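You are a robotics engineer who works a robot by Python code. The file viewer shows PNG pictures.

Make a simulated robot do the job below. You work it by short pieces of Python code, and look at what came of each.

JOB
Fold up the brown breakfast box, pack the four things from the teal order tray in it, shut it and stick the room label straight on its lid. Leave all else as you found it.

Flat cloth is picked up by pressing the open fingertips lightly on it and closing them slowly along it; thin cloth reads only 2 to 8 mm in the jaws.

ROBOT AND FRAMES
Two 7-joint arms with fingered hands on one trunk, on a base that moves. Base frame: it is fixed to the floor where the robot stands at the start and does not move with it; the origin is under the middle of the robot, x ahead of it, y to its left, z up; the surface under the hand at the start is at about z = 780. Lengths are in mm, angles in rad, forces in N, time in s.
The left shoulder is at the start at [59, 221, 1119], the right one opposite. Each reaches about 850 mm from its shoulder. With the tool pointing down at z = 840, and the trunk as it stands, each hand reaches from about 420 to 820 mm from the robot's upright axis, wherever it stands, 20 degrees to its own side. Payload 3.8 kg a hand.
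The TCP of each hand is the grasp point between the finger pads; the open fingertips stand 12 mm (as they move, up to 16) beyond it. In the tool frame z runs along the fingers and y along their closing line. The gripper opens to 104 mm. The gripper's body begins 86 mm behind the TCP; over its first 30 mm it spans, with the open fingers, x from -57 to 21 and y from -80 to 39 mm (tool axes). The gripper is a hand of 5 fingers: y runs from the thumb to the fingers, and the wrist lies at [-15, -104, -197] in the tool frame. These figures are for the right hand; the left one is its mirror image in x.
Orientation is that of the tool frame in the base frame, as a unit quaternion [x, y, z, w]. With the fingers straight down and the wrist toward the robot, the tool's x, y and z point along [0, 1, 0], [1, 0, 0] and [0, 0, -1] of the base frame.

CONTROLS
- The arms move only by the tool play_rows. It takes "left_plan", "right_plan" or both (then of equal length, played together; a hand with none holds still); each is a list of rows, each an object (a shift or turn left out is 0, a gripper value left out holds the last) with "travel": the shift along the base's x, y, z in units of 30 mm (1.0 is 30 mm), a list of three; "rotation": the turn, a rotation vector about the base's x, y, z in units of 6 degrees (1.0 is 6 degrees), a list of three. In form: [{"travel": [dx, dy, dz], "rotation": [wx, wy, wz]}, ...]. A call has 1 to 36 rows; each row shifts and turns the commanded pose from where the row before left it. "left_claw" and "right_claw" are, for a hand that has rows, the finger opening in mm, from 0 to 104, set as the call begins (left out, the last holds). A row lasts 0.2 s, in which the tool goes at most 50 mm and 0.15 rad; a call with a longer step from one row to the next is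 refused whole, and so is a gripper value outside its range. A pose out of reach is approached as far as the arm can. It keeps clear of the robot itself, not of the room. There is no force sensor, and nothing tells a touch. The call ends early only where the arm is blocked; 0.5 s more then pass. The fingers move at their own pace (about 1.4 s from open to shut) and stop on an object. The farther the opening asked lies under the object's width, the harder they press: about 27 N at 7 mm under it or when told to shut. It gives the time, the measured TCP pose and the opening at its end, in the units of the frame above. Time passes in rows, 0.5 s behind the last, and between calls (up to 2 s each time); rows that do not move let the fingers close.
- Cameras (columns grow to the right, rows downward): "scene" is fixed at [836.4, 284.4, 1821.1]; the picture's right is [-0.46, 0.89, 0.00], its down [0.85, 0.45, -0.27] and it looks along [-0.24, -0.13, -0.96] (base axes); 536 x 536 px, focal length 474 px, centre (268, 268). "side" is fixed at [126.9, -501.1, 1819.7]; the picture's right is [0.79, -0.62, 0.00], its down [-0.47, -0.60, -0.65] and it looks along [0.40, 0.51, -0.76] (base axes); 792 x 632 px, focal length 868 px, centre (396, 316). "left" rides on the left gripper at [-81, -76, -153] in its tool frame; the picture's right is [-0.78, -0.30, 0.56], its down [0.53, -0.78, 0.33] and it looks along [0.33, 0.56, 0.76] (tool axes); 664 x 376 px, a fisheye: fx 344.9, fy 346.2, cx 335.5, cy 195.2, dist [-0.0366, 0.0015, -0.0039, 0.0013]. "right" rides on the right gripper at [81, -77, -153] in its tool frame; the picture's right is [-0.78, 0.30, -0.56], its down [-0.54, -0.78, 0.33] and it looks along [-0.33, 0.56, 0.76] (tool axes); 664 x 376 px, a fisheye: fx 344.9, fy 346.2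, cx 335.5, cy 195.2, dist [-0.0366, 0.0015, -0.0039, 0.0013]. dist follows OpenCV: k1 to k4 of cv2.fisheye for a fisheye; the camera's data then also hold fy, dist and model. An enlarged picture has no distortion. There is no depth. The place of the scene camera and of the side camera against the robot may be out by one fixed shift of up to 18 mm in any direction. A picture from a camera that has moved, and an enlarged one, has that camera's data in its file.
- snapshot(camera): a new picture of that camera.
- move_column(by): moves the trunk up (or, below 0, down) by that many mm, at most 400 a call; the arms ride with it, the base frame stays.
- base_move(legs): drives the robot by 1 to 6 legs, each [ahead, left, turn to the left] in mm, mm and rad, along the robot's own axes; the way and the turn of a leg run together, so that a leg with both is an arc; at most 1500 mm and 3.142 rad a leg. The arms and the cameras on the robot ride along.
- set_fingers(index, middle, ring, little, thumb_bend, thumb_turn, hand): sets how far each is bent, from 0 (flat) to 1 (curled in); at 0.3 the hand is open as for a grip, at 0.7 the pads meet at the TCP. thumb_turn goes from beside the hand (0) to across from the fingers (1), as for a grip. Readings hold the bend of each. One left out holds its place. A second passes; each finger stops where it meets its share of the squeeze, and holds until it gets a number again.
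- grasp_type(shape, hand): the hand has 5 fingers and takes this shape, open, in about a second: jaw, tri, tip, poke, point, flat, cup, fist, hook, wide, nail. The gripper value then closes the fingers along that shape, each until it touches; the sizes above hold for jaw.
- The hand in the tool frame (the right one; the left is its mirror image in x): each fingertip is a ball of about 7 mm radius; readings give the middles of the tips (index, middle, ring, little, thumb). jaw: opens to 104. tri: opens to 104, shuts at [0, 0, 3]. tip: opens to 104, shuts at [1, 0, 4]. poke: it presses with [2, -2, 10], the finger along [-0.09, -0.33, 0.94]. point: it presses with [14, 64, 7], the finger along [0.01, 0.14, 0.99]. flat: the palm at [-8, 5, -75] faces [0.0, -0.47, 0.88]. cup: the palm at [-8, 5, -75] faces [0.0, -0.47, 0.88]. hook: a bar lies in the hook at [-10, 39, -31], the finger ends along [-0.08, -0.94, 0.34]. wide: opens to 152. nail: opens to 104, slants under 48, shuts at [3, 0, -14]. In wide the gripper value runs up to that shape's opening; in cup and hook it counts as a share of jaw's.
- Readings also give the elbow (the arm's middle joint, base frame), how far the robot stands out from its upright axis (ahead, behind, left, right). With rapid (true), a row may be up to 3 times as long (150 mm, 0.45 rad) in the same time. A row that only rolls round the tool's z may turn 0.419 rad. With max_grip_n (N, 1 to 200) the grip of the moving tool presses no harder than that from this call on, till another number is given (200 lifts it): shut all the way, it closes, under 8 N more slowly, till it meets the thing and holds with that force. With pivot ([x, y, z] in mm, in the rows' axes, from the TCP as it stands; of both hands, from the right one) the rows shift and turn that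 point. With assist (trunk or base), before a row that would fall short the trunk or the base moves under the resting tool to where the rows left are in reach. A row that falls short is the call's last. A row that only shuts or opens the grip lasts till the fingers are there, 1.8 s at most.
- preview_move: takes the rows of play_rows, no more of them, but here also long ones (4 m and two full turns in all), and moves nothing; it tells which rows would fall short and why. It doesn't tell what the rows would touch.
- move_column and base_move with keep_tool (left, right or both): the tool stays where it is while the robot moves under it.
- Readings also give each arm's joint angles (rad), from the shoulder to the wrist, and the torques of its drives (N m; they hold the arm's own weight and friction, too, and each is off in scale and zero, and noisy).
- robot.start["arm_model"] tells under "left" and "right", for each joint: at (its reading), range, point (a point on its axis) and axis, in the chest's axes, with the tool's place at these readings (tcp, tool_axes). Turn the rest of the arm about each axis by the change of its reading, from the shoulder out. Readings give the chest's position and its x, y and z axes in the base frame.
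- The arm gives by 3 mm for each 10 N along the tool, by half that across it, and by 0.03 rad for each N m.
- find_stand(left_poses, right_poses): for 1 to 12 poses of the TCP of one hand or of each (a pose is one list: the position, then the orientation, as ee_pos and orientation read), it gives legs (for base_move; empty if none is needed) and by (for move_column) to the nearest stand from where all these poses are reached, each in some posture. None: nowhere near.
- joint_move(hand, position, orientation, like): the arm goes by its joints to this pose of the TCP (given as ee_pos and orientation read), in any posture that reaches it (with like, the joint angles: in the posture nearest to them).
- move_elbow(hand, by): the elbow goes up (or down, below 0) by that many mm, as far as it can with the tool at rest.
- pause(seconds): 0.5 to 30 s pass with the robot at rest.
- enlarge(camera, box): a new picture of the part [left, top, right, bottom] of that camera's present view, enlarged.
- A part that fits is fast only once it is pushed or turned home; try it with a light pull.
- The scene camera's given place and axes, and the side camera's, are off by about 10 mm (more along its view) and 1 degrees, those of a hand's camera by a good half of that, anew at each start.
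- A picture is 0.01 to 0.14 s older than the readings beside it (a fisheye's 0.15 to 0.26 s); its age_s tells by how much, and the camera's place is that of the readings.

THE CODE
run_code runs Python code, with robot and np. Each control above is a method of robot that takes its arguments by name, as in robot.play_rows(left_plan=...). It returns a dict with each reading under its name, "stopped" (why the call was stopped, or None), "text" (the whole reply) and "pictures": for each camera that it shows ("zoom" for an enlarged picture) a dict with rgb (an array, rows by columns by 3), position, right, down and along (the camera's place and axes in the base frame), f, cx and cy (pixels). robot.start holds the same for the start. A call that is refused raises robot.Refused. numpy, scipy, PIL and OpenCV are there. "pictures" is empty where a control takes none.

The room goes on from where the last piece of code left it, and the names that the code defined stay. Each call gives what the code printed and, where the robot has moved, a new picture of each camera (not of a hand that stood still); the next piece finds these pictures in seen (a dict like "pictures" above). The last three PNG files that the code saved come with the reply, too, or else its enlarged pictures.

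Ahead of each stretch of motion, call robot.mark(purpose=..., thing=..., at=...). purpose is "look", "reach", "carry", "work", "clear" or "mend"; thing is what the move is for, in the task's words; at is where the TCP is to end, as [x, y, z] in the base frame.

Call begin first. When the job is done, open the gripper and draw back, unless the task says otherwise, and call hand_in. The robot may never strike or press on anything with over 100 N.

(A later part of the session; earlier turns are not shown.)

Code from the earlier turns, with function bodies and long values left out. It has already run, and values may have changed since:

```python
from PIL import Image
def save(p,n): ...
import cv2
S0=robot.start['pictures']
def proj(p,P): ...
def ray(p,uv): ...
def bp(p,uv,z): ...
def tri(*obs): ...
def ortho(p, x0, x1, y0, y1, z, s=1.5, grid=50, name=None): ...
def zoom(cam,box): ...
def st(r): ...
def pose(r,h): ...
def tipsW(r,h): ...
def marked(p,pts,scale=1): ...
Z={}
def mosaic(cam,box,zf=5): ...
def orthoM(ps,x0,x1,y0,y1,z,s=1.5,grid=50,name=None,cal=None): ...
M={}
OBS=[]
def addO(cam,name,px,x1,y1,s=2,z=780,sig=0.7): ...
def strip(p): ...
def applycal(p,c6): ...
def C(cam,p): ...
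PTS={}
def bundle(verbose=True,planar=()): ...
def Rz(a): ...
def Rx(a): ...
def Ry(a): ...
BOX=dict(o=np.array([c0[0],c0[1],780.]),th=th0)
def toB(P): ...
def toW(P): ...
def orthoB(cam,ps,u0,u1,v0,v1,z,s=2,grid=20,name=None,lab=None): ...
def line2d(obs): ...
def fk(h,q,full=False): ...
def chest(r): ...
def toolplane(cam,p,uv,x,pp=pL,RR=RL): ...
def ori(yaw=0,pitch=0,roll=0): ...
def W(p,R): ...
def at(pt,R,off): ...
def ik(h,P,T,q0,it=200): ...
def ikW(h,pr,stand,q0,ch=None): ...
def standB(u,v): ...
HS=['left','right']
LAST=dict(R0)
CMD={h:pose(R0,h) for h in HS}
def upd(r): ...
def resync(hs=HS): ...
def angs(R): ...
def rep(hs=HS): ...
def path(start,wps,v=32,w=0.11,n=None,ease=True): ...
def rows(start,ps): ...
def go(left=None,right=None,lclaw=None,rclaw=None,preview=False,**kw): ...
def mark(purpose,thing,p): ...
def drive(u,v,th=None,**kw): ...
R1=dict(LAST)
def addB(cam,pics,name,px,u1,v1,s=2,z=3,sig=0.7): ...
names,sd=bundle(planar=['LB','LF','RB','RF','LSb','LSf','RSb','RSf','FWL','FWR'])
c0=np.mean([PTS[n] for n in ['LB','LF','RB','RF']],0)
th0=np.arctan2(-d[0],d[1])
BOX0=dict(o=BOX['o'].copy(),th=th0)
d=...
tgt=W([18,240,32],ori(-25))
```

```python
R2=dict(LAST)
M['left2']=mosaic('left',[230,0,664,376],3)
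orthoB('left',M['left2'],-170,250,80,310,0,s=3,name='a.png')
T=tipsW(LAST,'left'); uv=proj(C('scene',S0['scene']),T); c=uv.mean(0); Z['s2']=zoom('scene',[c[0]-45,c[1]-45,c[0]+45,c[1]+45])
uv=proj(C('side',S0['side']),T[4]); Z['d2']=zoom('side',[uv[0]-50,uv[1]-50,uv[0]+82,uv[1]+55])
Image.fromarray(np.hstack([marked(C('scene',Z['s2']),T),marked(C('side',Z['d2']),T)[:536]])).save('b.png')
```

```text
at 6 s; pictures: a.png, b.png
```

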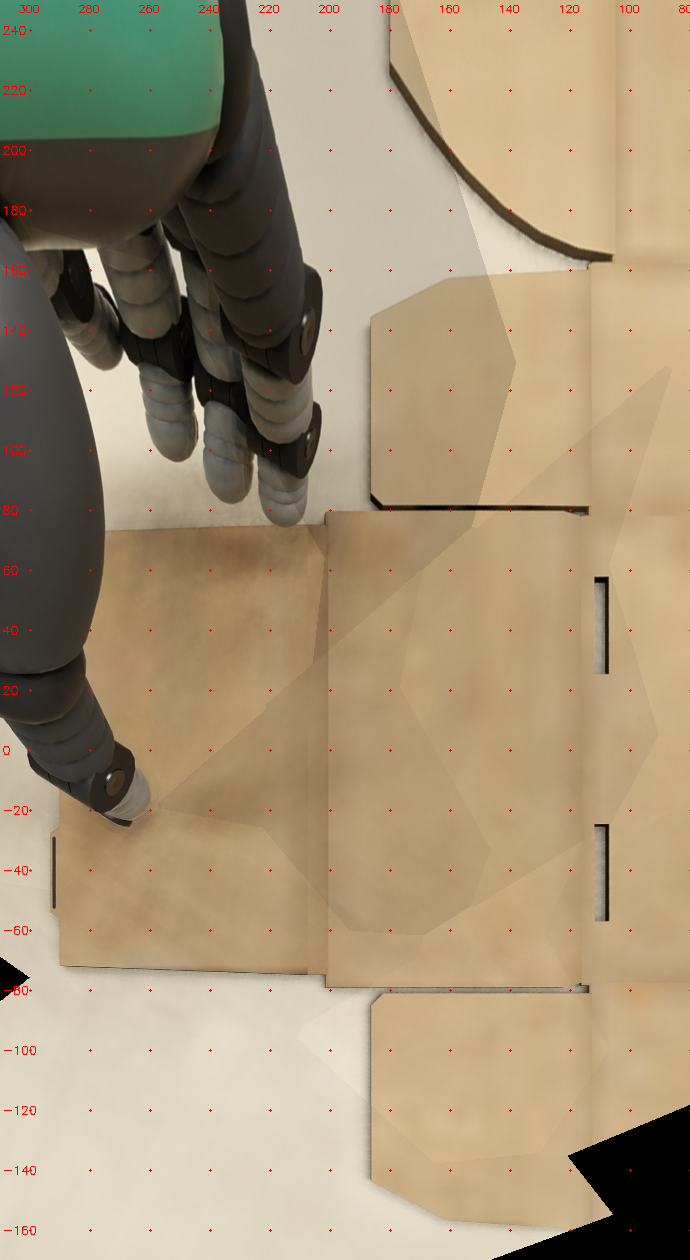

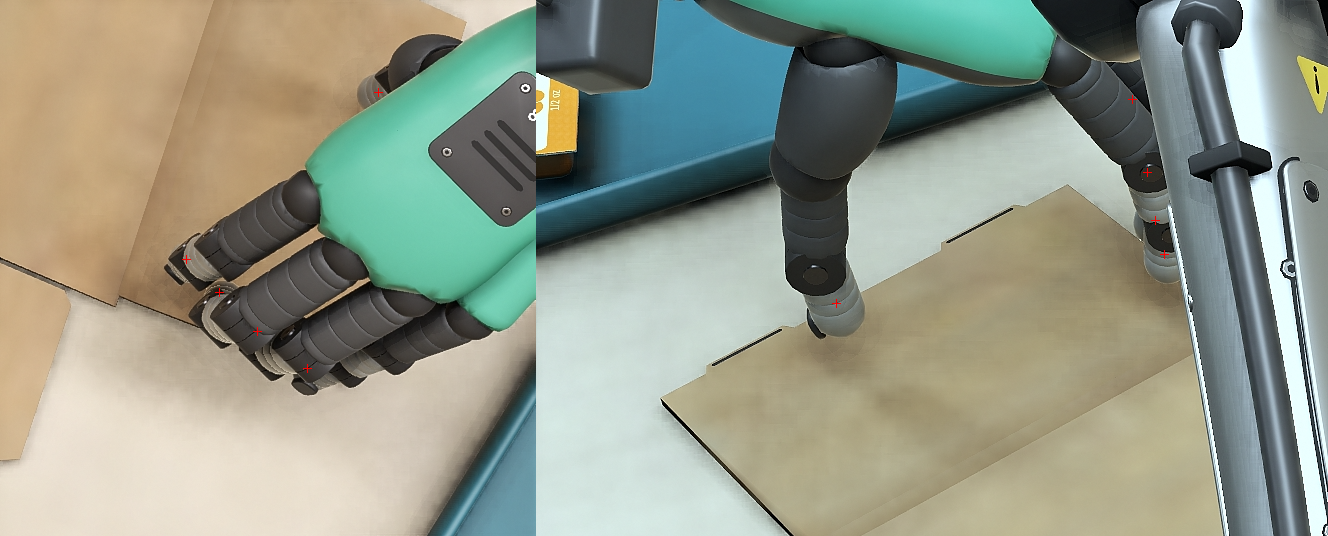

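```python
for n,px in dict(LB=(601.5,625),LF=(601.5,872.5),LIf=(60,965),LSb=(325,512),LSf=(325,986),ELb=(371,317),ELf=(371,1179),DL2=(390,64)).items(): addB('left',M['left2'],n,px,250,310,3,0,0.5)
T=tipsW(R2,'left')
OBS+= [('side',strip(Z['d2']),np.array([304,312.]),T[4],1.0),('side',strip(Z['d2']),np.array([628,261.]),T[0],1.0),('scene',strip(Z['s2']),np.array([186,262.]),T[0],1.0)]
PL=['LB','LF','RB','RF','LSb','LSf','RSb','RSf','FWL','FWR','LIf','LIb','RIf','RIb','ELb','ELf','ERb','ERf','LidL','LidR']
names,sd=bundle(planar=PL)
def setbox():
    c0=np.mean([PTS[n] for n in ['LB','LF','RB','RF']],0); d=(PTS['LB']+PTS['LF']-PTS['RB']-PTS['RF']); th0=np.arctan2(-d[0],d[1]); print(c0,np.degrees(th0))
    BOX['o'][:2]=c0[:2]; BOX['th']=th0; BOX0.update(o=BOX['o'].copy(),th=th0); return th0
TH_T=setbox()
for n in ['LB','RF','LSb','RIf','FWL','LidL','LidR']: print(n,toB(PTS[n]).round(1),end=' | ')
print(); rep(['left'])
```

```text
scene [-17.    2.6  -1.7] [-0.89  0.37 -0.05]
side [16.8  6.4 -3.6] [0.8  0.91 0.  ]
left [3.6 1.7 0.2] [ 0.32 -0.09 -0.18]
right [ 4.   0.7 -2.9] [-0.09 -0.39 -0.06]
plane 780.6 0.7 rms 0.91 [('scene', 'DL2', np.float64(2.4)), ('side', 'FWR', np.float64(1.3)), ('left', 'card', np.float64(1.8)), ('right', 'ERf', np.float64(1.4)), ('left', 'tip', np.float64(2.2)), ('left', 'tip', np.float64(2.8)), ('left', 'tip', np.float64(1.9)), ('left', 'tip', np.float64(1.9)), ('right', 'tip', np.float64(1.9)), ('right', 'tip', np.float64(2.2)), ('scene', 'tip', np.float64(1.3)), ('scene', 'tip', np.float64(1.6)), ('scene', 'tip', np.float64(3.1)), ('side', 'tip', np.float64(1.7)), ('side', 'tip', np.float64(3.5)), ('left', 'LB', np.float64(1.4)), ('left', 'LF', np.float64(1.7)), ('left', 'LSb', np.float64(1.3)), ('left', 'LSf', np.float64(1.3)), ('left', 'DL2',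 np.float64(1.3)), ('side', 'tip', np.float64(1.9)), ('side', 'tip', np.float64(1.4))]
[584.2  362.6  780.62] 4.267976165303849
LB [ 40.8 112.4   0.7] | RF [ -40.9 -112.4    0.6] | LSb [ 78.4 203.4   0.5] | RIf [ -71.  -290.9    0.5] | FWL [-159.8  115.8    0.6] | LidL [311.7 108.    0.5] | LidR [ 311.6 -108.7    0.7] | 
left tcp [ 18.  239.   32.3] ypr [-25.    0.2   0.1] err [-0.4 -1.5  0.3] [ 0.  -0.3 -0. ] w 80.3 jaw q [ 0.7   0.64 -0.36  1.62  0.84 -1.25 -0.11]
   tips [[58.5, 214.5, 28.0], [64.9, 228.3, 28.4], [73.2, 243.0, 32.7], [80.7, 257.5, 47.3], [-24.6, 259.0, 28.9]]
at 6 s; pictures: none, as the robot has not moved
```

```python
tgt=W([15,241,10],ori(-25))
mark('reach','brown breakfast box',tgt[0])
r=go(left=path(CMD['left'],[tgt],v=8)); rep(['left']); print(LAST['left_fingertips'],LAST['left_joint torques'],LAST['chest position'],LAST['left_bend'])
def fkW(h):
    cp,cR=chest(LAST); P,T=fk(h,LAST[h+'_joint angles']); return cp+cR@P,cR@T
def force(h,ra,rb):
    P,T,pts,ax=fk(h,rb[h+'_joint angles'],True); J=np.vstack([np.cross(ax,P-pts).T/1000]); dt=np.array(rb[h+'_joint torques'])-np.array(ra[h+'_joint torques'])
    return (chest(rb)[1]@np.linalg.lstsq(J.T,-dt,rcond=None)[0])@Rz(BOX['th'])
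print('force on hand',force('left',R2,LAST))
z=zoom('left',[240,140,420,376]); save(z,'a.png')
```

```text
left tcp [ 15.9 239.6  15. ] ypr [-24.9   0.4   0.2] err [ 0.9 -1.4  5. ] [ 0.1 -0.5  0. ] w 80.3 jaw q [ 0.66  0.64 -0.37  1.61  0.83 -1.21 -0.12]
   tips [[56.4, 215.1, 10.8], [62.8, 228.9, 11.3], [71.0, 243.7, 15.7], [78.4, 258.2, 30.3], [-28.0, 260.1, 11.7]]
[[-5.1, 47.0, 4.5], [10.1, 47.0, 4.1], [27.0, 48.3, -0.2], [43.3, 49.0, -14.7], [0.1, -48.5, 2.9]] [9.43, 4.64, 3.93, 3.65, -0.01, 0.0, 0.03] [26.8, 311.0, 1125.2] [0.39, 0.39, 0.39, 0.39, 0.39, 0.99]
force on hand [1.44 0.71 5.3 ]
at 8 s; pictures: scene, left, side, a.png
```

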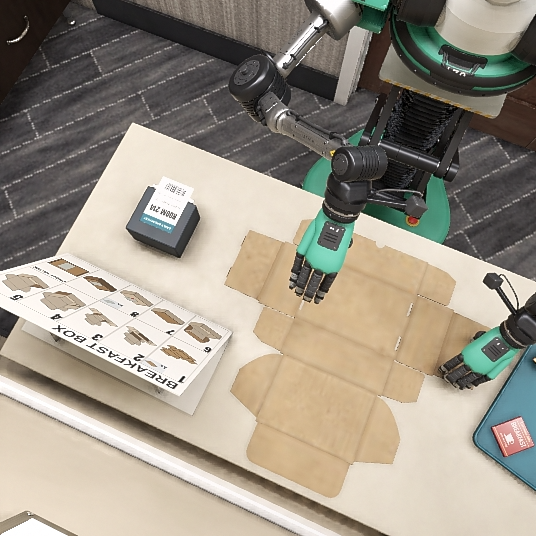

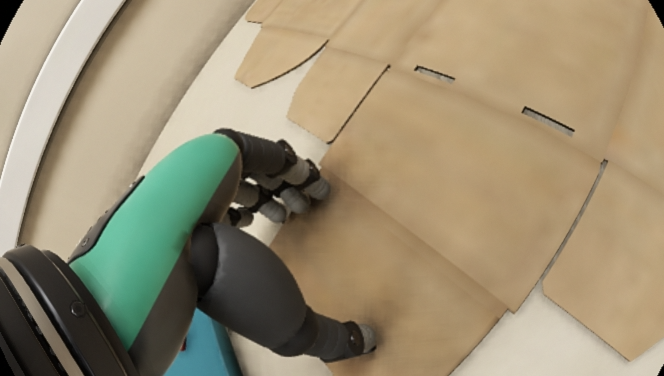

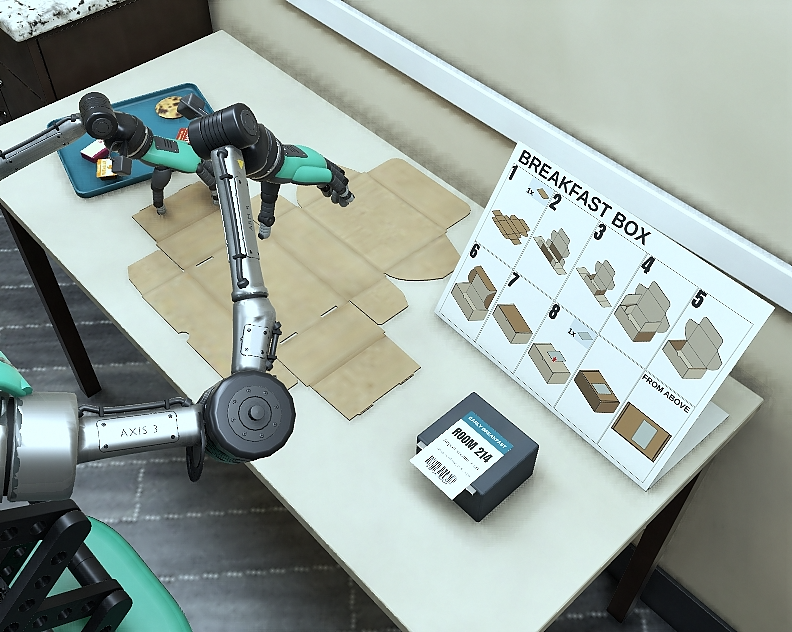

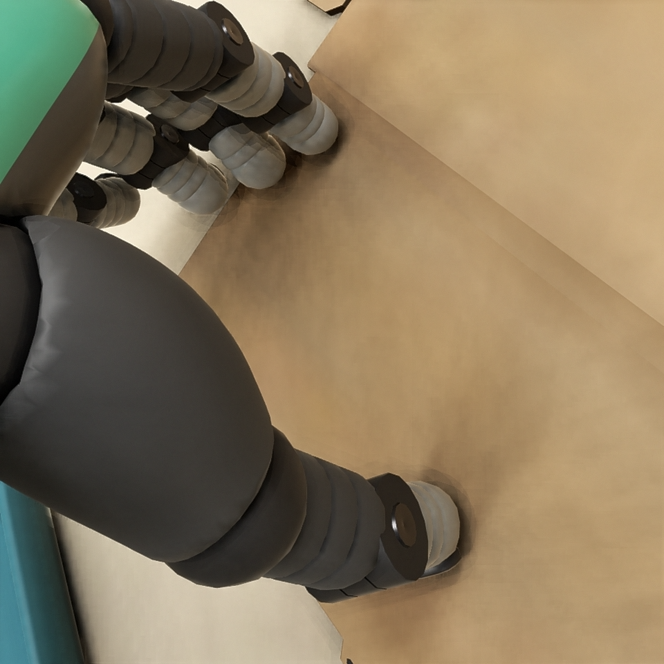

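```python
tgt=W([15-172,241,12.5],ori(-25))
mark('work','brown breakfast box',tgt[0])
r=go(left=path(CMD['left'],[W([13,241,12.5],ori(-25)),tgt],v=20)); rep(['left']); print(LAST['left_fingertips'],LAST['left_joint torques'])
mark('reach','brown breakfast box',toW([205,-60,15]))
r=upd(robot.grasp_type(shape='hook',hand='right')); rep(['right']); print(LAST['right_fingertips'],LAST['right_bend'])
z=zoom('right',[280,90,520,330]); Z['hook']=z; Image.fromarray(marked(C('right',z),tipsW(LAST,'right'))).save('a.png')
```

```text
left tcp [-157.3  239.1   12.9] ypr [-25.   -0.    0.2] err [-0.3 -1.9  0.4] [ 0.2 -0.   0. ] w 80.6 jaw q [-0.06  0.92 -0.    2.27  0.84 -1.13  0.12]
   tips [[-116.9, 214.6, 8.4], [-110.5, 228.4, 8.8], [-102.2, 243.2, 13.2], [-94.7, 257.6, 27.7], [-201.3, 259.6, 10.0]]
[[-5.1, 47.0, 4.5], [10.1, 47.0, 4.1], [27.0, 48.3, -0.2], [43.3, 49.0, -14.7], [0.1, -48.5, 2.9]] [6.52, 7.21, 5.42, 3.94, 0.01, 0.58, 0.05]
right tcp [ 11.6 -94.8 219.7] ypr [ 0.5 -0.1  0.1] err [-0.3 -1.2  0.8] [ 0.2  0.  -0.2] w 40.0 hook q [ 1.34  0.48 -0.84  1.74  0.7  -1.73  0.83]
   tips [[46.4, -86.3, 234.6], [52.0, -105.2, 226.7], [44.5, -124.3, 235.3], [36.9, -141.9, 249.2], [61.1, -47.9, 262.1]]
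[[8.2, 34.9, -14.9], [-10.7, 40.3, -7.1], [-29.7, 32.6, -15.7], [-47.3, 24.9, -29.6], [46.5, 49.9, -42.4]] [0.57, 0.48, 0.57, 0.64, 0.35, 0.14]
at 12 s; pictures: scene, right, left, side, a.png
```

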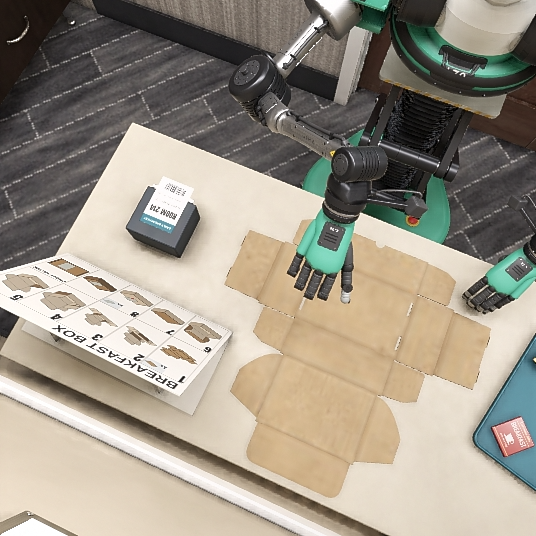

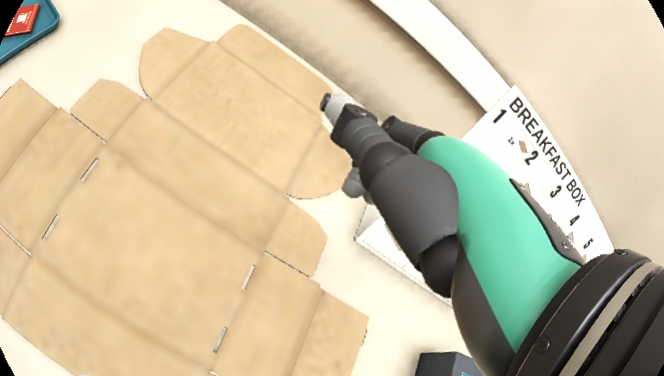

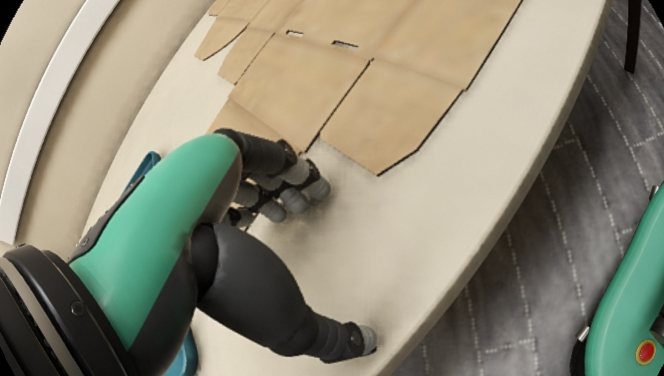

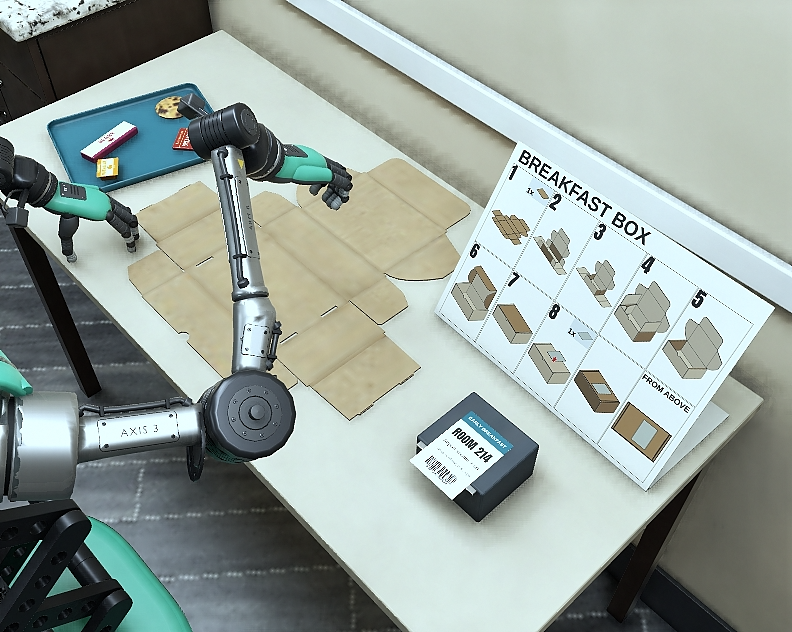

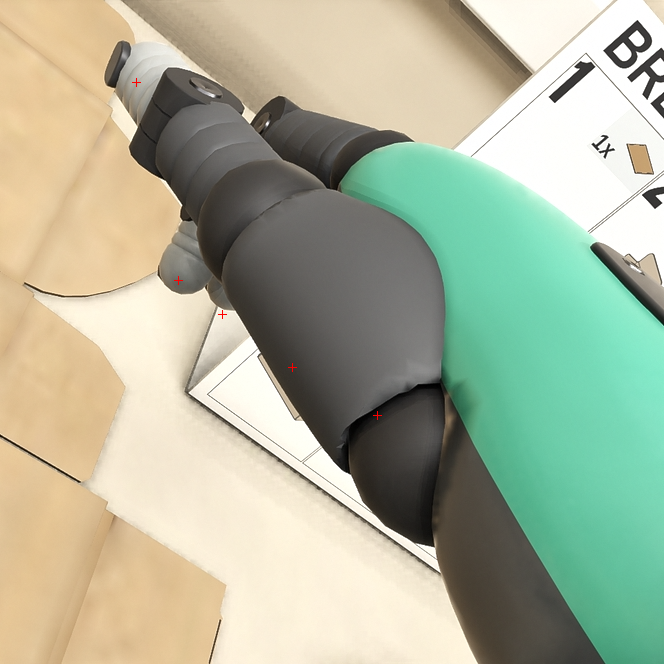

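```python
def zat(cam,P,r):
    p=C(cam,robot.snapshot(camera=cam)['pictures'][cam]) if cam in HS else C(cam,S0[cam])
    c=proj(p,P); W_,H_={'scene':(536,536),'side':(792,632)}.get(cam,(664,376))
    rp=r*p['f']/np.linalg.norm(np.asarray(P)-p['position']); a=rp*(792/632 if cam=='side' else 1)
    b=[max(0,c[0]-a),max(0,c[1]-rp),min(W_,c[0]+a),min(H_,c[1]+rp)]
    return C(cam,zoom(cam,b))
def show(ims,name):
    ims=[np.asarray(i['rgb'] if isinstance(i,dict) else i).astype(np.uint8) for i in ims]; H=max(i.shape[0] for i in ims)
    Image.fromarray(np.hstack([np.pad(i,((0,H-i.shape[0]),(0,0),(0,0))) for i in ims])).save(name)
T=tipsW(LAST,'right')
za=zat('side',T[1],40); zb=zat('scene',T[1],50); show([marked(za,T),marked(zb,T)],'a.png')
TLf=tipsW(LAST,'left'); zc=zat('side',TLf[0],30); zd_=zat('side',TLf[4],30); show([marked(zc,TLf),marked(zd_,TLf)],'b.png')
orthoB('scene',[zoom('scene',[210,210,510,510])],-230,410,-320,340,2,s=1.2,name='c.png');
```

```text
at 12 s; pictures: a.png, b.png, c.png
```

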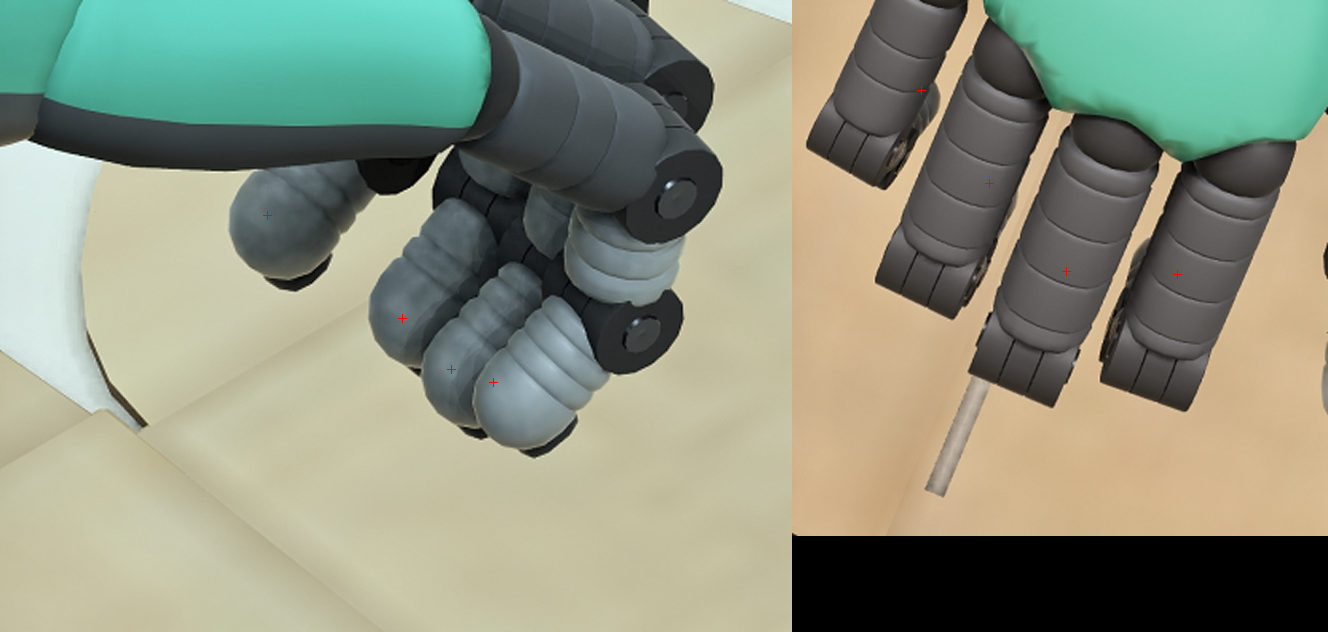

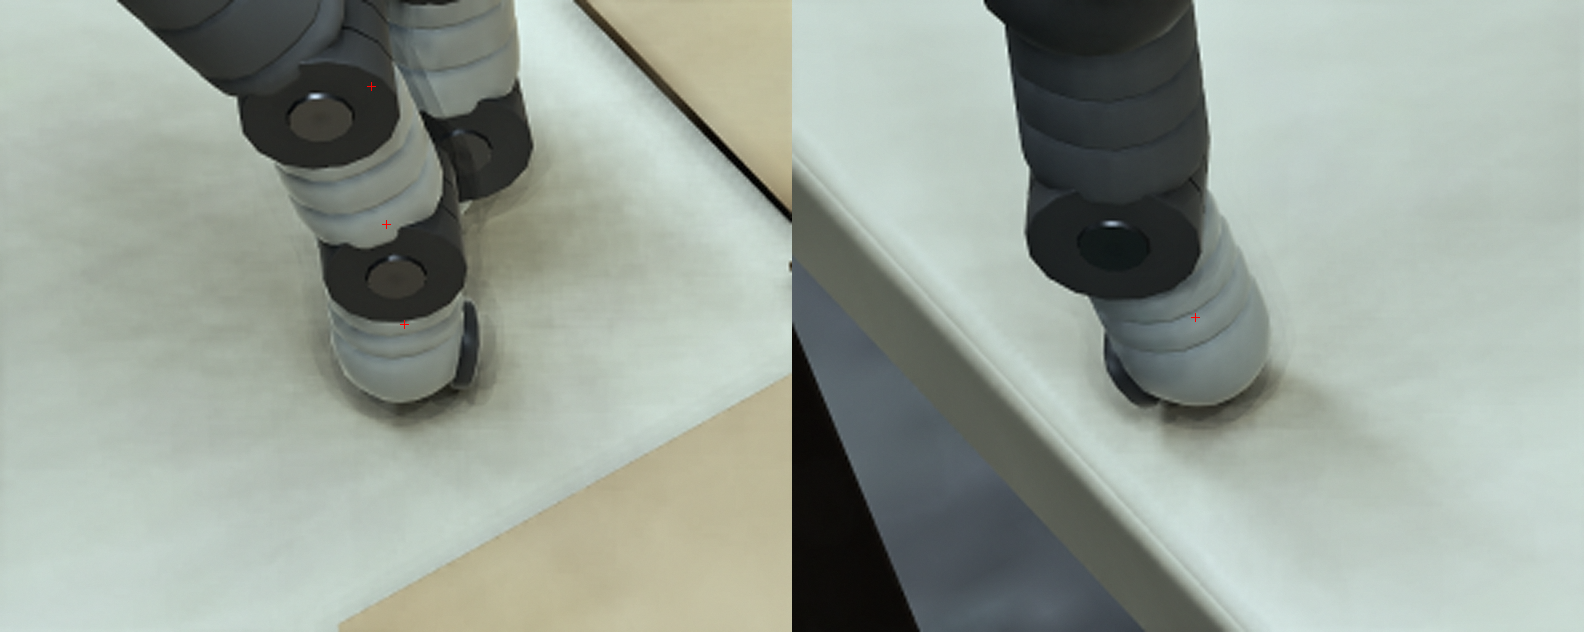

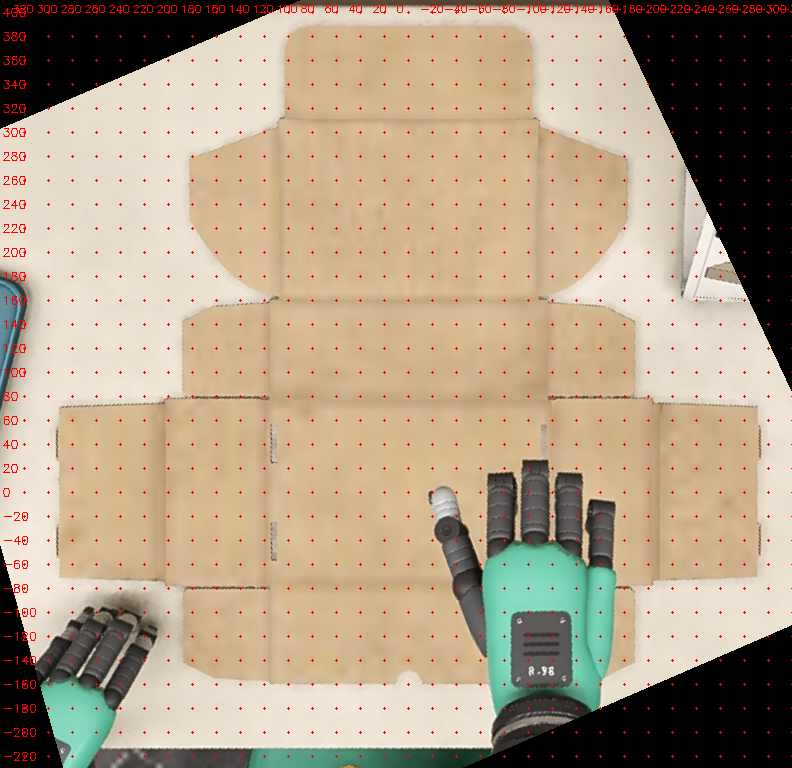

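```python
tgt=W([20,110,70],ori(-45))
mark('mend','brown breakfast box',tgt[0])
r=go(left=path(CMD['left'],[W([-120,220,55],ori(-28)),tgt]))
r=upd(robot.grasp_type(shape='flat',hand='left')); rep(['left']); print(LAST['left_fingertips'],LAST['left_bend'])
```

```text
left tcp [ 19.5 108.6  72.1] ypr [-45.1  -0.1   0.3] err [-0.5 -1.4  2.1] [ 0.3 -0.1 -0.1] w 0.0 flat q [ 0.92  0.47 -0.57  1.56  0.93 -1.35 -0.24]
   tips [[78.7, 33.3, 95.0], [100.1, 42.8, 88.7], [109.6, 63.5, 92.4], [106.8, 95.6, 102.0], [23.7, 37.8, 116.2]]
[[-11.2, 95.1, -23.1], [10.7, 103.5, -16.7], [32.0, 95.5, -20.3], [52.7, 70.8, -29.8], [-46.8, 53.0, -44.5]] [0.01, 0.01, 0.02, 0.08, 0.33, 0.16]
at 15 s; pictures: scene, left, side
```

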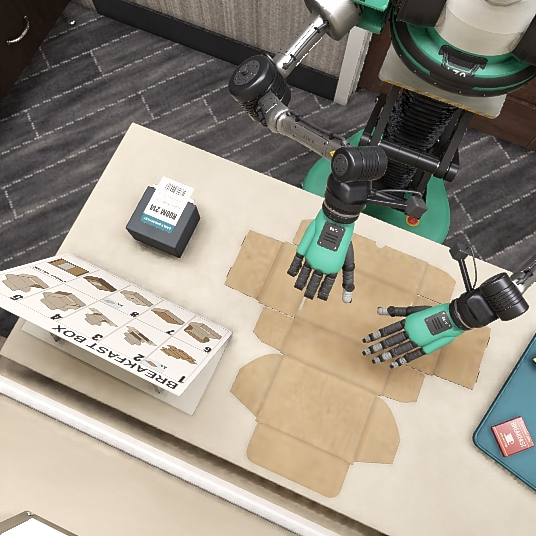

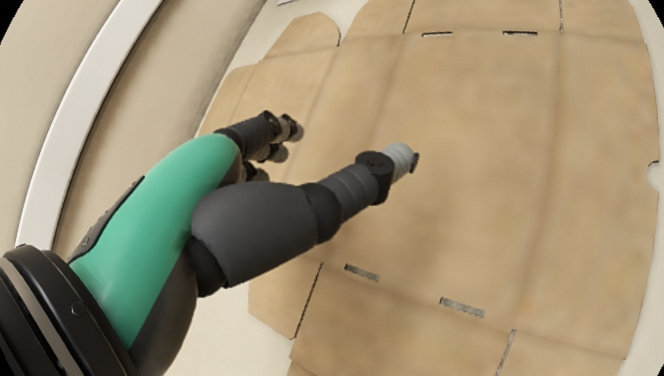

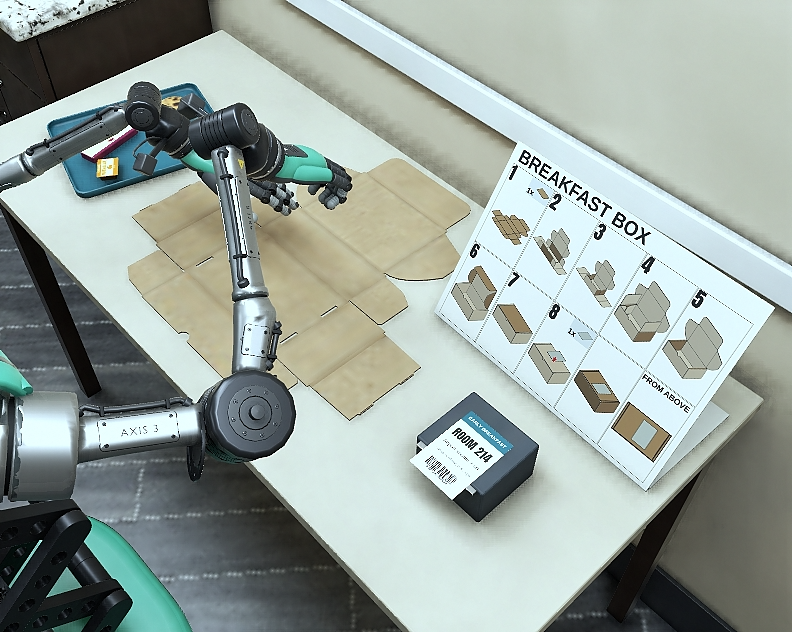

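```python
FL=np.array(LAST['left_fingertips'])
for ro in [0,-2,-4,2]:
    R=ori(-50,16,ro); print(ro,(FL@R.T)[:,2].round(1))
RH=ori(-50,16,-3)
hv=at([55,-22,25],RH,FL[1]); dn=at([55,-22,6.0],RH,FL[1])
print((FL@RH.T)[:,2].round(1),ikW('left',at([55-172,-22,6],RH,FL[1]),LAST['robot x, y, heading'],LAST['left_joint angles']))
mark('mend','brown breakfast box',dn[0])
p1=path(CMD['left'],[hv]); p2=path(hv,[dn],v=8)
r=go(left=p1+p2); rep(['left']); print(LAST['left_fingertips'],LAST['left_joint torques'])
```

```text
0 [48.4 44.6 45.8 48.2 57.4]
-2 [48.8 44.2 44.7 46.3 59. ]
-4 [49.1 43.7 43.5 44.4 60.5]
2 [48.  44.9 46.9 50.  55.7]
[48.9 44.  44.1 45.3 59.8] (array([ 0.08,  0.73, -0.53,  2.21,  0.72, -0.77, -0.13]), np.float64(0.0), np.float64(0.0), array([-516.,  394.,  111.]))
left tcp [-15.3  40.3 -38.3] ypr [-50.   16.   -2.7] err [ 0.6 -2.  -0.3] [ 0.2 -0.2 -0. ] w 96.1 flat q [ 0.58  0.43 -0.56  1.59  0.99 -0.88 -0.47]
   tips [[32.7, -31.8, 12.6], [57.1, -24.0, 8.4], [67.5, -4.0, 11.2], [67.2, 28.8, 11.5], [-16.7, -14.4, 24.6]]
[[-11.9, 96.7, -24.6], [11.9, 105.2, -19.0], [32.6, 97.9, -25.0], [53.4, 73.9, -33.2], [-39.1, 56.4, -47.4]] [12.69, 0.91, 4.68, 5.84, 0.47, 0.86, 0.0]
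at 18 s; pictures: scene, left, side
```

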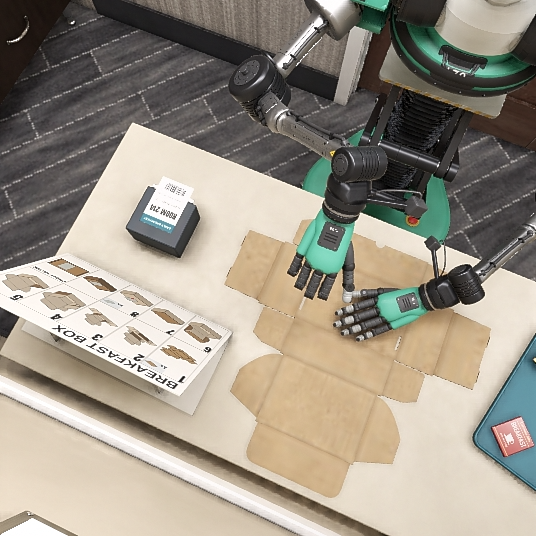

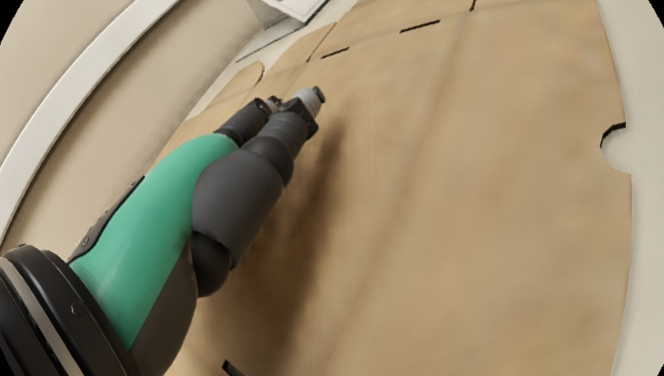

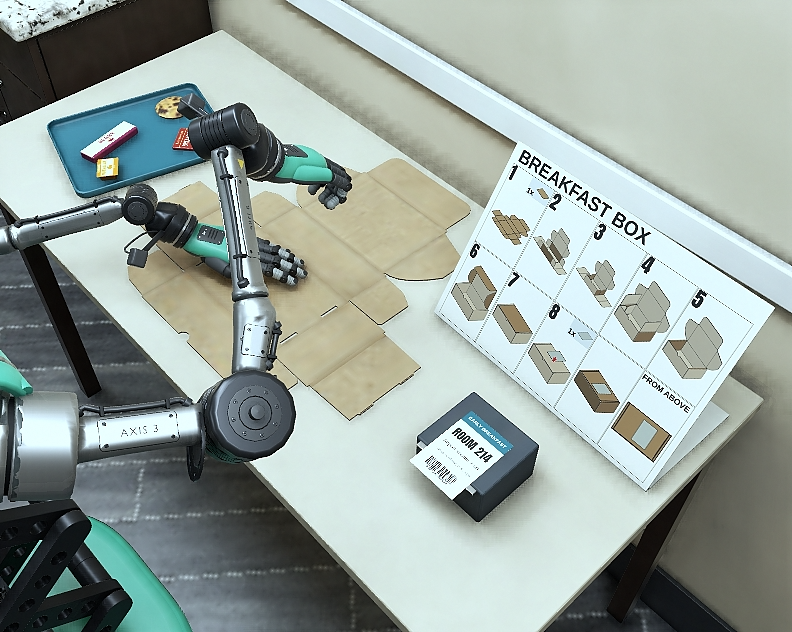

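```python
def sh(pr,d): return pr[0]+Rz(BOX['th'])@np.asarray(d,float),pr[1]
a=sh(CMD['left'],[0,0,-4.5]); b=sh(a,[-35,0,0])
mark('work','brown breakfast box',sh(a,[-172,0,0])[0])
r=go(left=path(CMD['left'],[a],v=4)+path(a,[b],v=12)); rep(['left']); print(LAST['left_fingertips'],LAST['left_joint torques'])
orthoB('scene',[zoom('scene',[210,190,510,510])],-270,410,-320,340,1.6,s=1.2,name='c.png');
```

```text
left tcp [-50.8  40.4 -39.8] ypr [-49.9  16.2  -2.7] err [ 0.1 -1.9  2.7] [ 0.1 -0.4  0.1] w 96.1 flat q [ 0.48  0.48 -0.56  1.73  0.94 -0.86 -0.4 ]
   tips [[-2.7, -31.5, 11.3], [20.6, -24.7, 8.6], [33.0, -4.3, 11.0], [31.6, 29.2, 10.2], [-52.1, -14.3, 23.2]]
[[-11.9, 96.7, -24.6], [10.4, 105.7, -20.3], [32.9, 99.3, -25.7], [53.4, 73.9, -33.2], [-39.1, 56.4, -47.4]] [10.04, 1.72, 3.75, 4.7, 0.36, 0.25, -0.06]
at 20 s; pictures: scene, left, side, c.png
```

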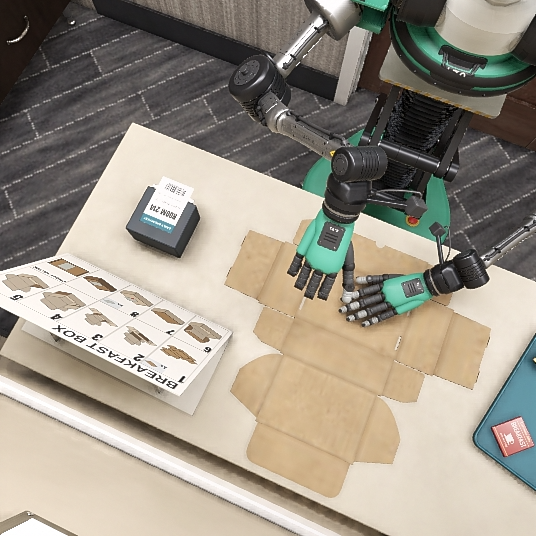

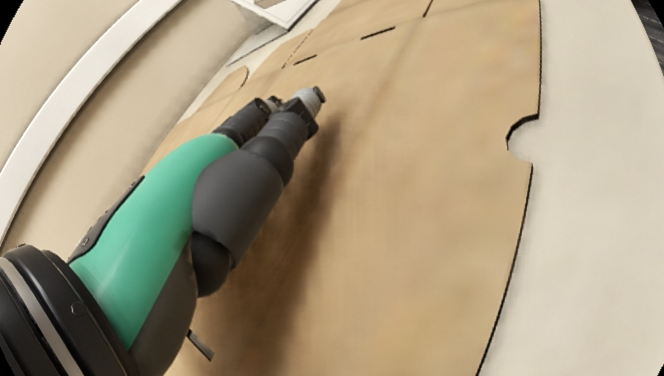

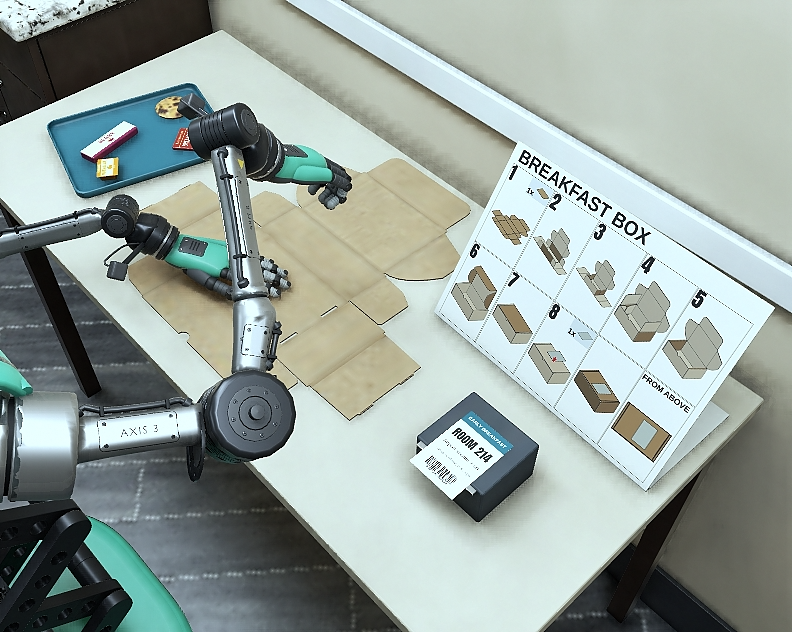

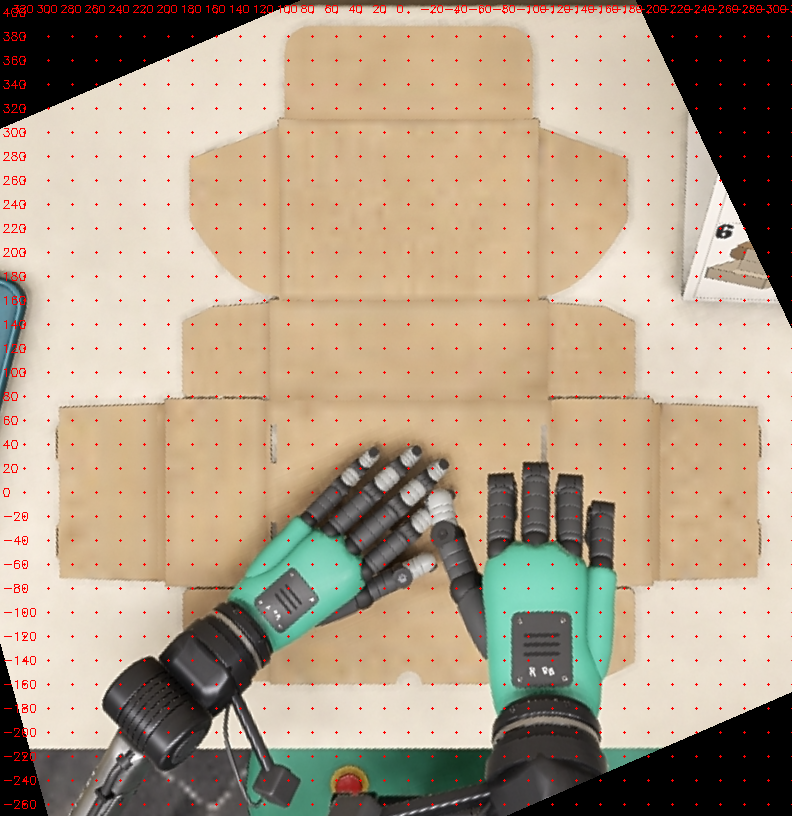

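```python
M['scene2']=mosaic('scene',[110,160,510,510],4)
A_=orthoB('scene',M['scene'],-230,410,-320,340,1.6,s=3,grid=0); B_=orthoB('scene',M['scene2'],-230,410,-320,340,1.6,s=3,grid=0)
def shift(A_,B_,u,v,r=25,u1=410,v1=340,s=3):
    i,j=int((u1-u)*s),int((v1-v)*s); k=r*s
    f=lambda I: (lambda g:(g-g.mean())/g.std())(cv2.GaussianBlur(I[i-k:i+k,j-k:j+k].astype(np.float32)@np.array([1,0,-1],np.float32),(0,0),1))
    w=np.eye(2,3,dtype=np.float32); cc,w=cv2.findTransformECC(f(A_),f(B_),w,cv2.MOTION_TRANSLATION); return (-w[1,2]/s).round(2),(-w[0,2]/s).round(2),round(cc,3)
for uv in [(375,90),(375,-90),(278,182),(278,-182),(70,290),(70,-290),(-70,-290),(142,188),(165,-235)]: print(uv,shift(A_,B_,*uv))
print(force('left',r,LAST))
zs_=[zat('side',toW([388,-100,1]),25),zat('side',toW([-70,-290,1]),25)]; show(zs_,'a.png')
z=zoom('left',[490,95,570,175]); z2=zoom('left',[160,310,240,376]); show([z,z2],'b.png')
```

```text
(375, 90) (np.float32(-0.12), np.float32(0.09), 0.999)
(375, -90) (np.float32(-0.09), np.float32(0.09), 0.999)
(278, 182) (np.float32(-0.14), np.float32(0.03), 0.999)
(278, -182) (np.float32(-0.08), np.float32(0.07), 0.999)
(70, 290) (np.float32(-0.2), np.float32(-0.01), 1.0)
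(70, -290) (np.float32(-0.05), np.float32(0.04), 0.999)
(-70, -290) (np.float32(-0.05), np.float32(-0.06), 0.999)
(142, 188) (np.float32(-0.15), np.float32(-0.01), 0.999)
(165, -235) (np.float32(0.02), np.float32(0.04), 0.993)
[0. 0. 0.]
at 20 s; pictures: a.png, b.png
```

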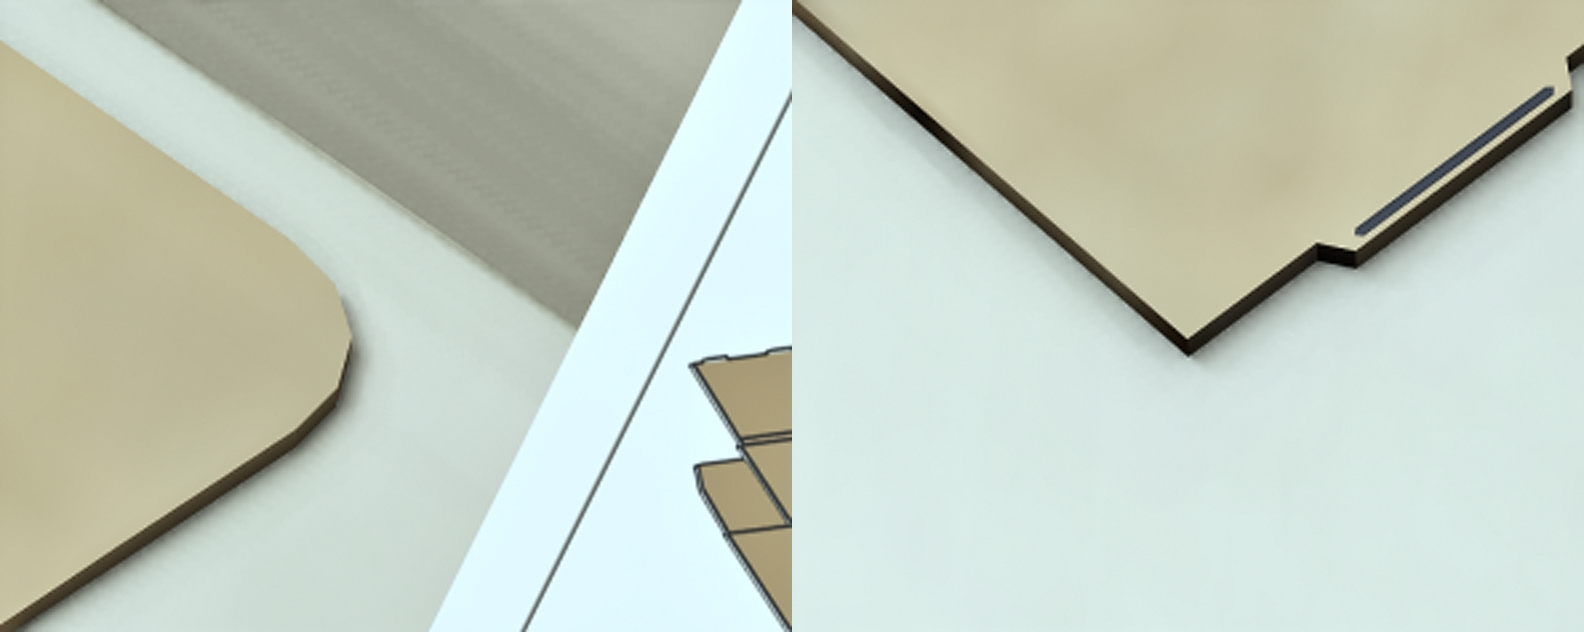

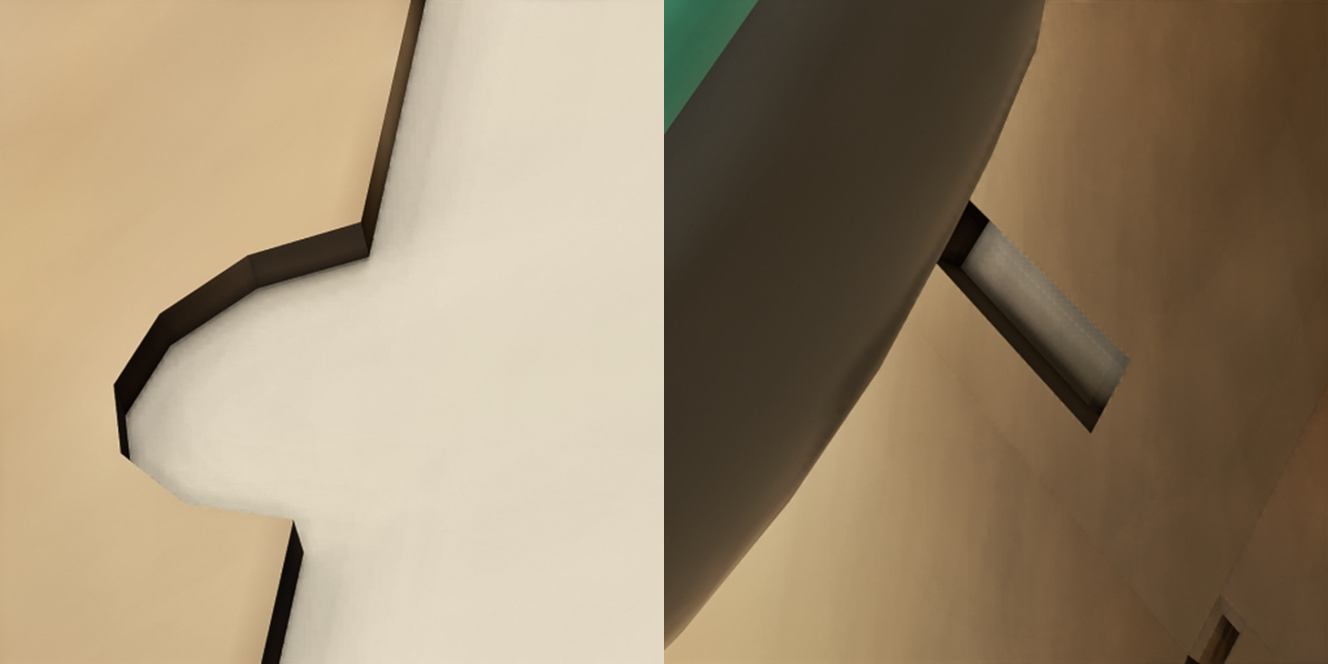

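```python
pp,RR=W([-157.3,239.1,12.9],ori(-25,0,0.2))
def tp(p,uv,x,pp,RR):
    o,d=ray(p,uv); o=(o-pp)@RR; d=d@RR; return (o+d*(x-o[0])/d[0]).round(1)
for n,uv,x in [('PIP',(320,118),-15),('DIP',(396,278),-13),('tip',(400,340),-5),('n0',(472,305),-5),('n1',(465,388),-8)]: print(n,tp(zc,uv,x,pp,RR))
for n,uv,x in [('IP',(320,245),-9),('tip',(403,338),0),('n0',(320,342),-3),('n1',(358,402),-3)]: print(n,tp(zd_,uv,x,pp,RR))
st_=LAST['robot x, y, heading']
for v in [110,130]:
  for y in [-75,-90]: print(ikW('left',at([45,v,4],ori(y,16,-3),[10.4,105.7,-20.3]),st_,LAST['left_joint angles']))
for y in [0,15]:
  for pt,pi in [([-170,50,10],0),([-140,50,50],20),([-40,50,60],20)]: print(ikW('right',at(pt,ori(y,pi),[0,47,4]),st_,LAST['right_joint angles']))
```

```text
PIP [-15.   45.8 -34.6]
DIP [-13.   48.3  -9.2]
tip [-5.  46.2  6.8]
n0 [-5.  54.2  4. ]
n1 [-8.  51.3 12.6]
IP [ -9.  -52.  -17.6]
tip [  0.  -49.1   5.5]
n0 [ -3.  -56.5   1. ]
n1 [ -3.  -55.1  10.2]
(array([ 0.86,  0.55, -0.51,  0.99,  1.65, -1.31, -1.39]), np.float64(0.0), np.float64(0.0), array([-336.,  352.,  158.]))
(array([ 1.21,  0.31, -0.47,  0.33,  1.47, -1.59, -1.81]), np.float64(12.3), np.float64(0.6), array([-263.,  290.,  220.]))
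(array([ 0.88,  0.56, -0.5 ,  0.94,  1.66, -1.34, -1.43]), np.float64(0.0), np.float64(0.0), array([-335.,  356.,  163.]))
(array([ 1.21,  0.35, -0.48,  0.33,  1.48, -1.61, -1.83]), np.float64(17.0), np.float64(0.8), array([-265.,  299.,  221.]))
(array([ 1.  ,  0.3 , -1.46,  2.13,  0.23, -1.85,  1.53]), np.float64(0.0), np.float64(0.0), array([-299., -287.,  148.]))
(array([ 0.36,  0.16, -1.14,  2.15, -0.66, -1.62,  0.99]), np.float64(0.0), np.float64(0.0), array([-447., -250.,   54.]))
(array([ 0.93,  0.28, -1.29,  1.94, -0.16, -1.61,  1.3 ]), np.float64(0.0), np.float64(0.0), array([-310., -283.,  135.]))
(array([ 0.95,  0.44, -1.39,  2.22,  0.25, -1.66,  1.26]), np.float64(0.0), np.float64(0.0), array([-315., -326.,  146.]))
(array([ 0.73,  0.48, -1.34,  2.28, -0.25, -1.52,  1.17]), np.float64(0.0), np.float64(0.0), array([-363., -339.,  112.]))
(array([ 0.9 ,  0.45, -1.23,  2.05, -0.03, -1.34,  1.12]), np.float64(0.0), np.float64(0.0), array([-324., -333.,  140.]))
at 20 s; pictures: none, as the robot has not moved
```

```python
FM=np.array([11.9,105.2,-19.0])
RH=ori(-76,14,-4)
hv=at([52,108,22],RH,FM); dn=at([52,108,4.0],RH,FM)
mark('reach','brown breakfast box',dn[0])
r=upd(robot.grasp_type(shape='point',hand='right'))
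up=sh(CMD['left'],[0,4,16])
pl=path(CMD['left'],[up,hv],v=25)+path(hv,[dn],v=8)
IP=np.array([14,64,0.])
tg=at([-182,40,28],ori(10,-8),IP)
mark('reach','brown breakfast box',tg[0])
pr=path(CMD['right'],[at([-120,-20,150],ori(8,-5),IP),tg])
r=go(left=pl,right=pr); rep(); print(LAST['right_fingertips'],LAST['right_bend'])
T=tipsW(LAST,'right'); za=zat('right',T[0],30); zb=zat('side',T[0],35); show([marked(za,T),marked(zb,T)],'a.png')
```

```text
left tcp [ 13.3 195.7 -37.7] ypr [-76.1  14.4  -4. ] err [-0.6 -3.2  1.2] [-0.4 -0.2 -0. ] w 96.1 flat q [ 0.92  0.49 -0.48  0.92  1.56 -1.38 -1.38]
   tips [[26.1, 108.7, 10.9], [50.2, 103.9, 8.6], [70.1, 118.2, 8.4], [84.3, 148.4, 9.3], [-10.2, 145.8, 24.8]]
right tcp [-243.8   13.    36.8] ypr [ 9.9 -7.9  0.4] err [-1.8 -2.2 -0.1] [ 0.4 -0.  -0.1] w 95.7 point q [ 1.16  0.49 -1.45  2.3   0.56 -1.75  1.47]
   tips [[-185.6, 36.9, 27.7], [-241.1, 2.5, 95.1], [-241.4, -12.2, 99.5], [-238.0, -23.6, 104.6], [-213.2, 35.9, 59.8]]
[[13.5, 62.1, 0.7], [-10.4, -7.1, -57.9], [-24.8, -10.5, -62.0], [-36.5, -9.9, -67.3], [17.5, 30.6, -27.3]] [0.29, 1.0, 1.0, 1.0, 0.99, 0.87]
at 25 s; pictures: scene, right, left, side, a.png
```

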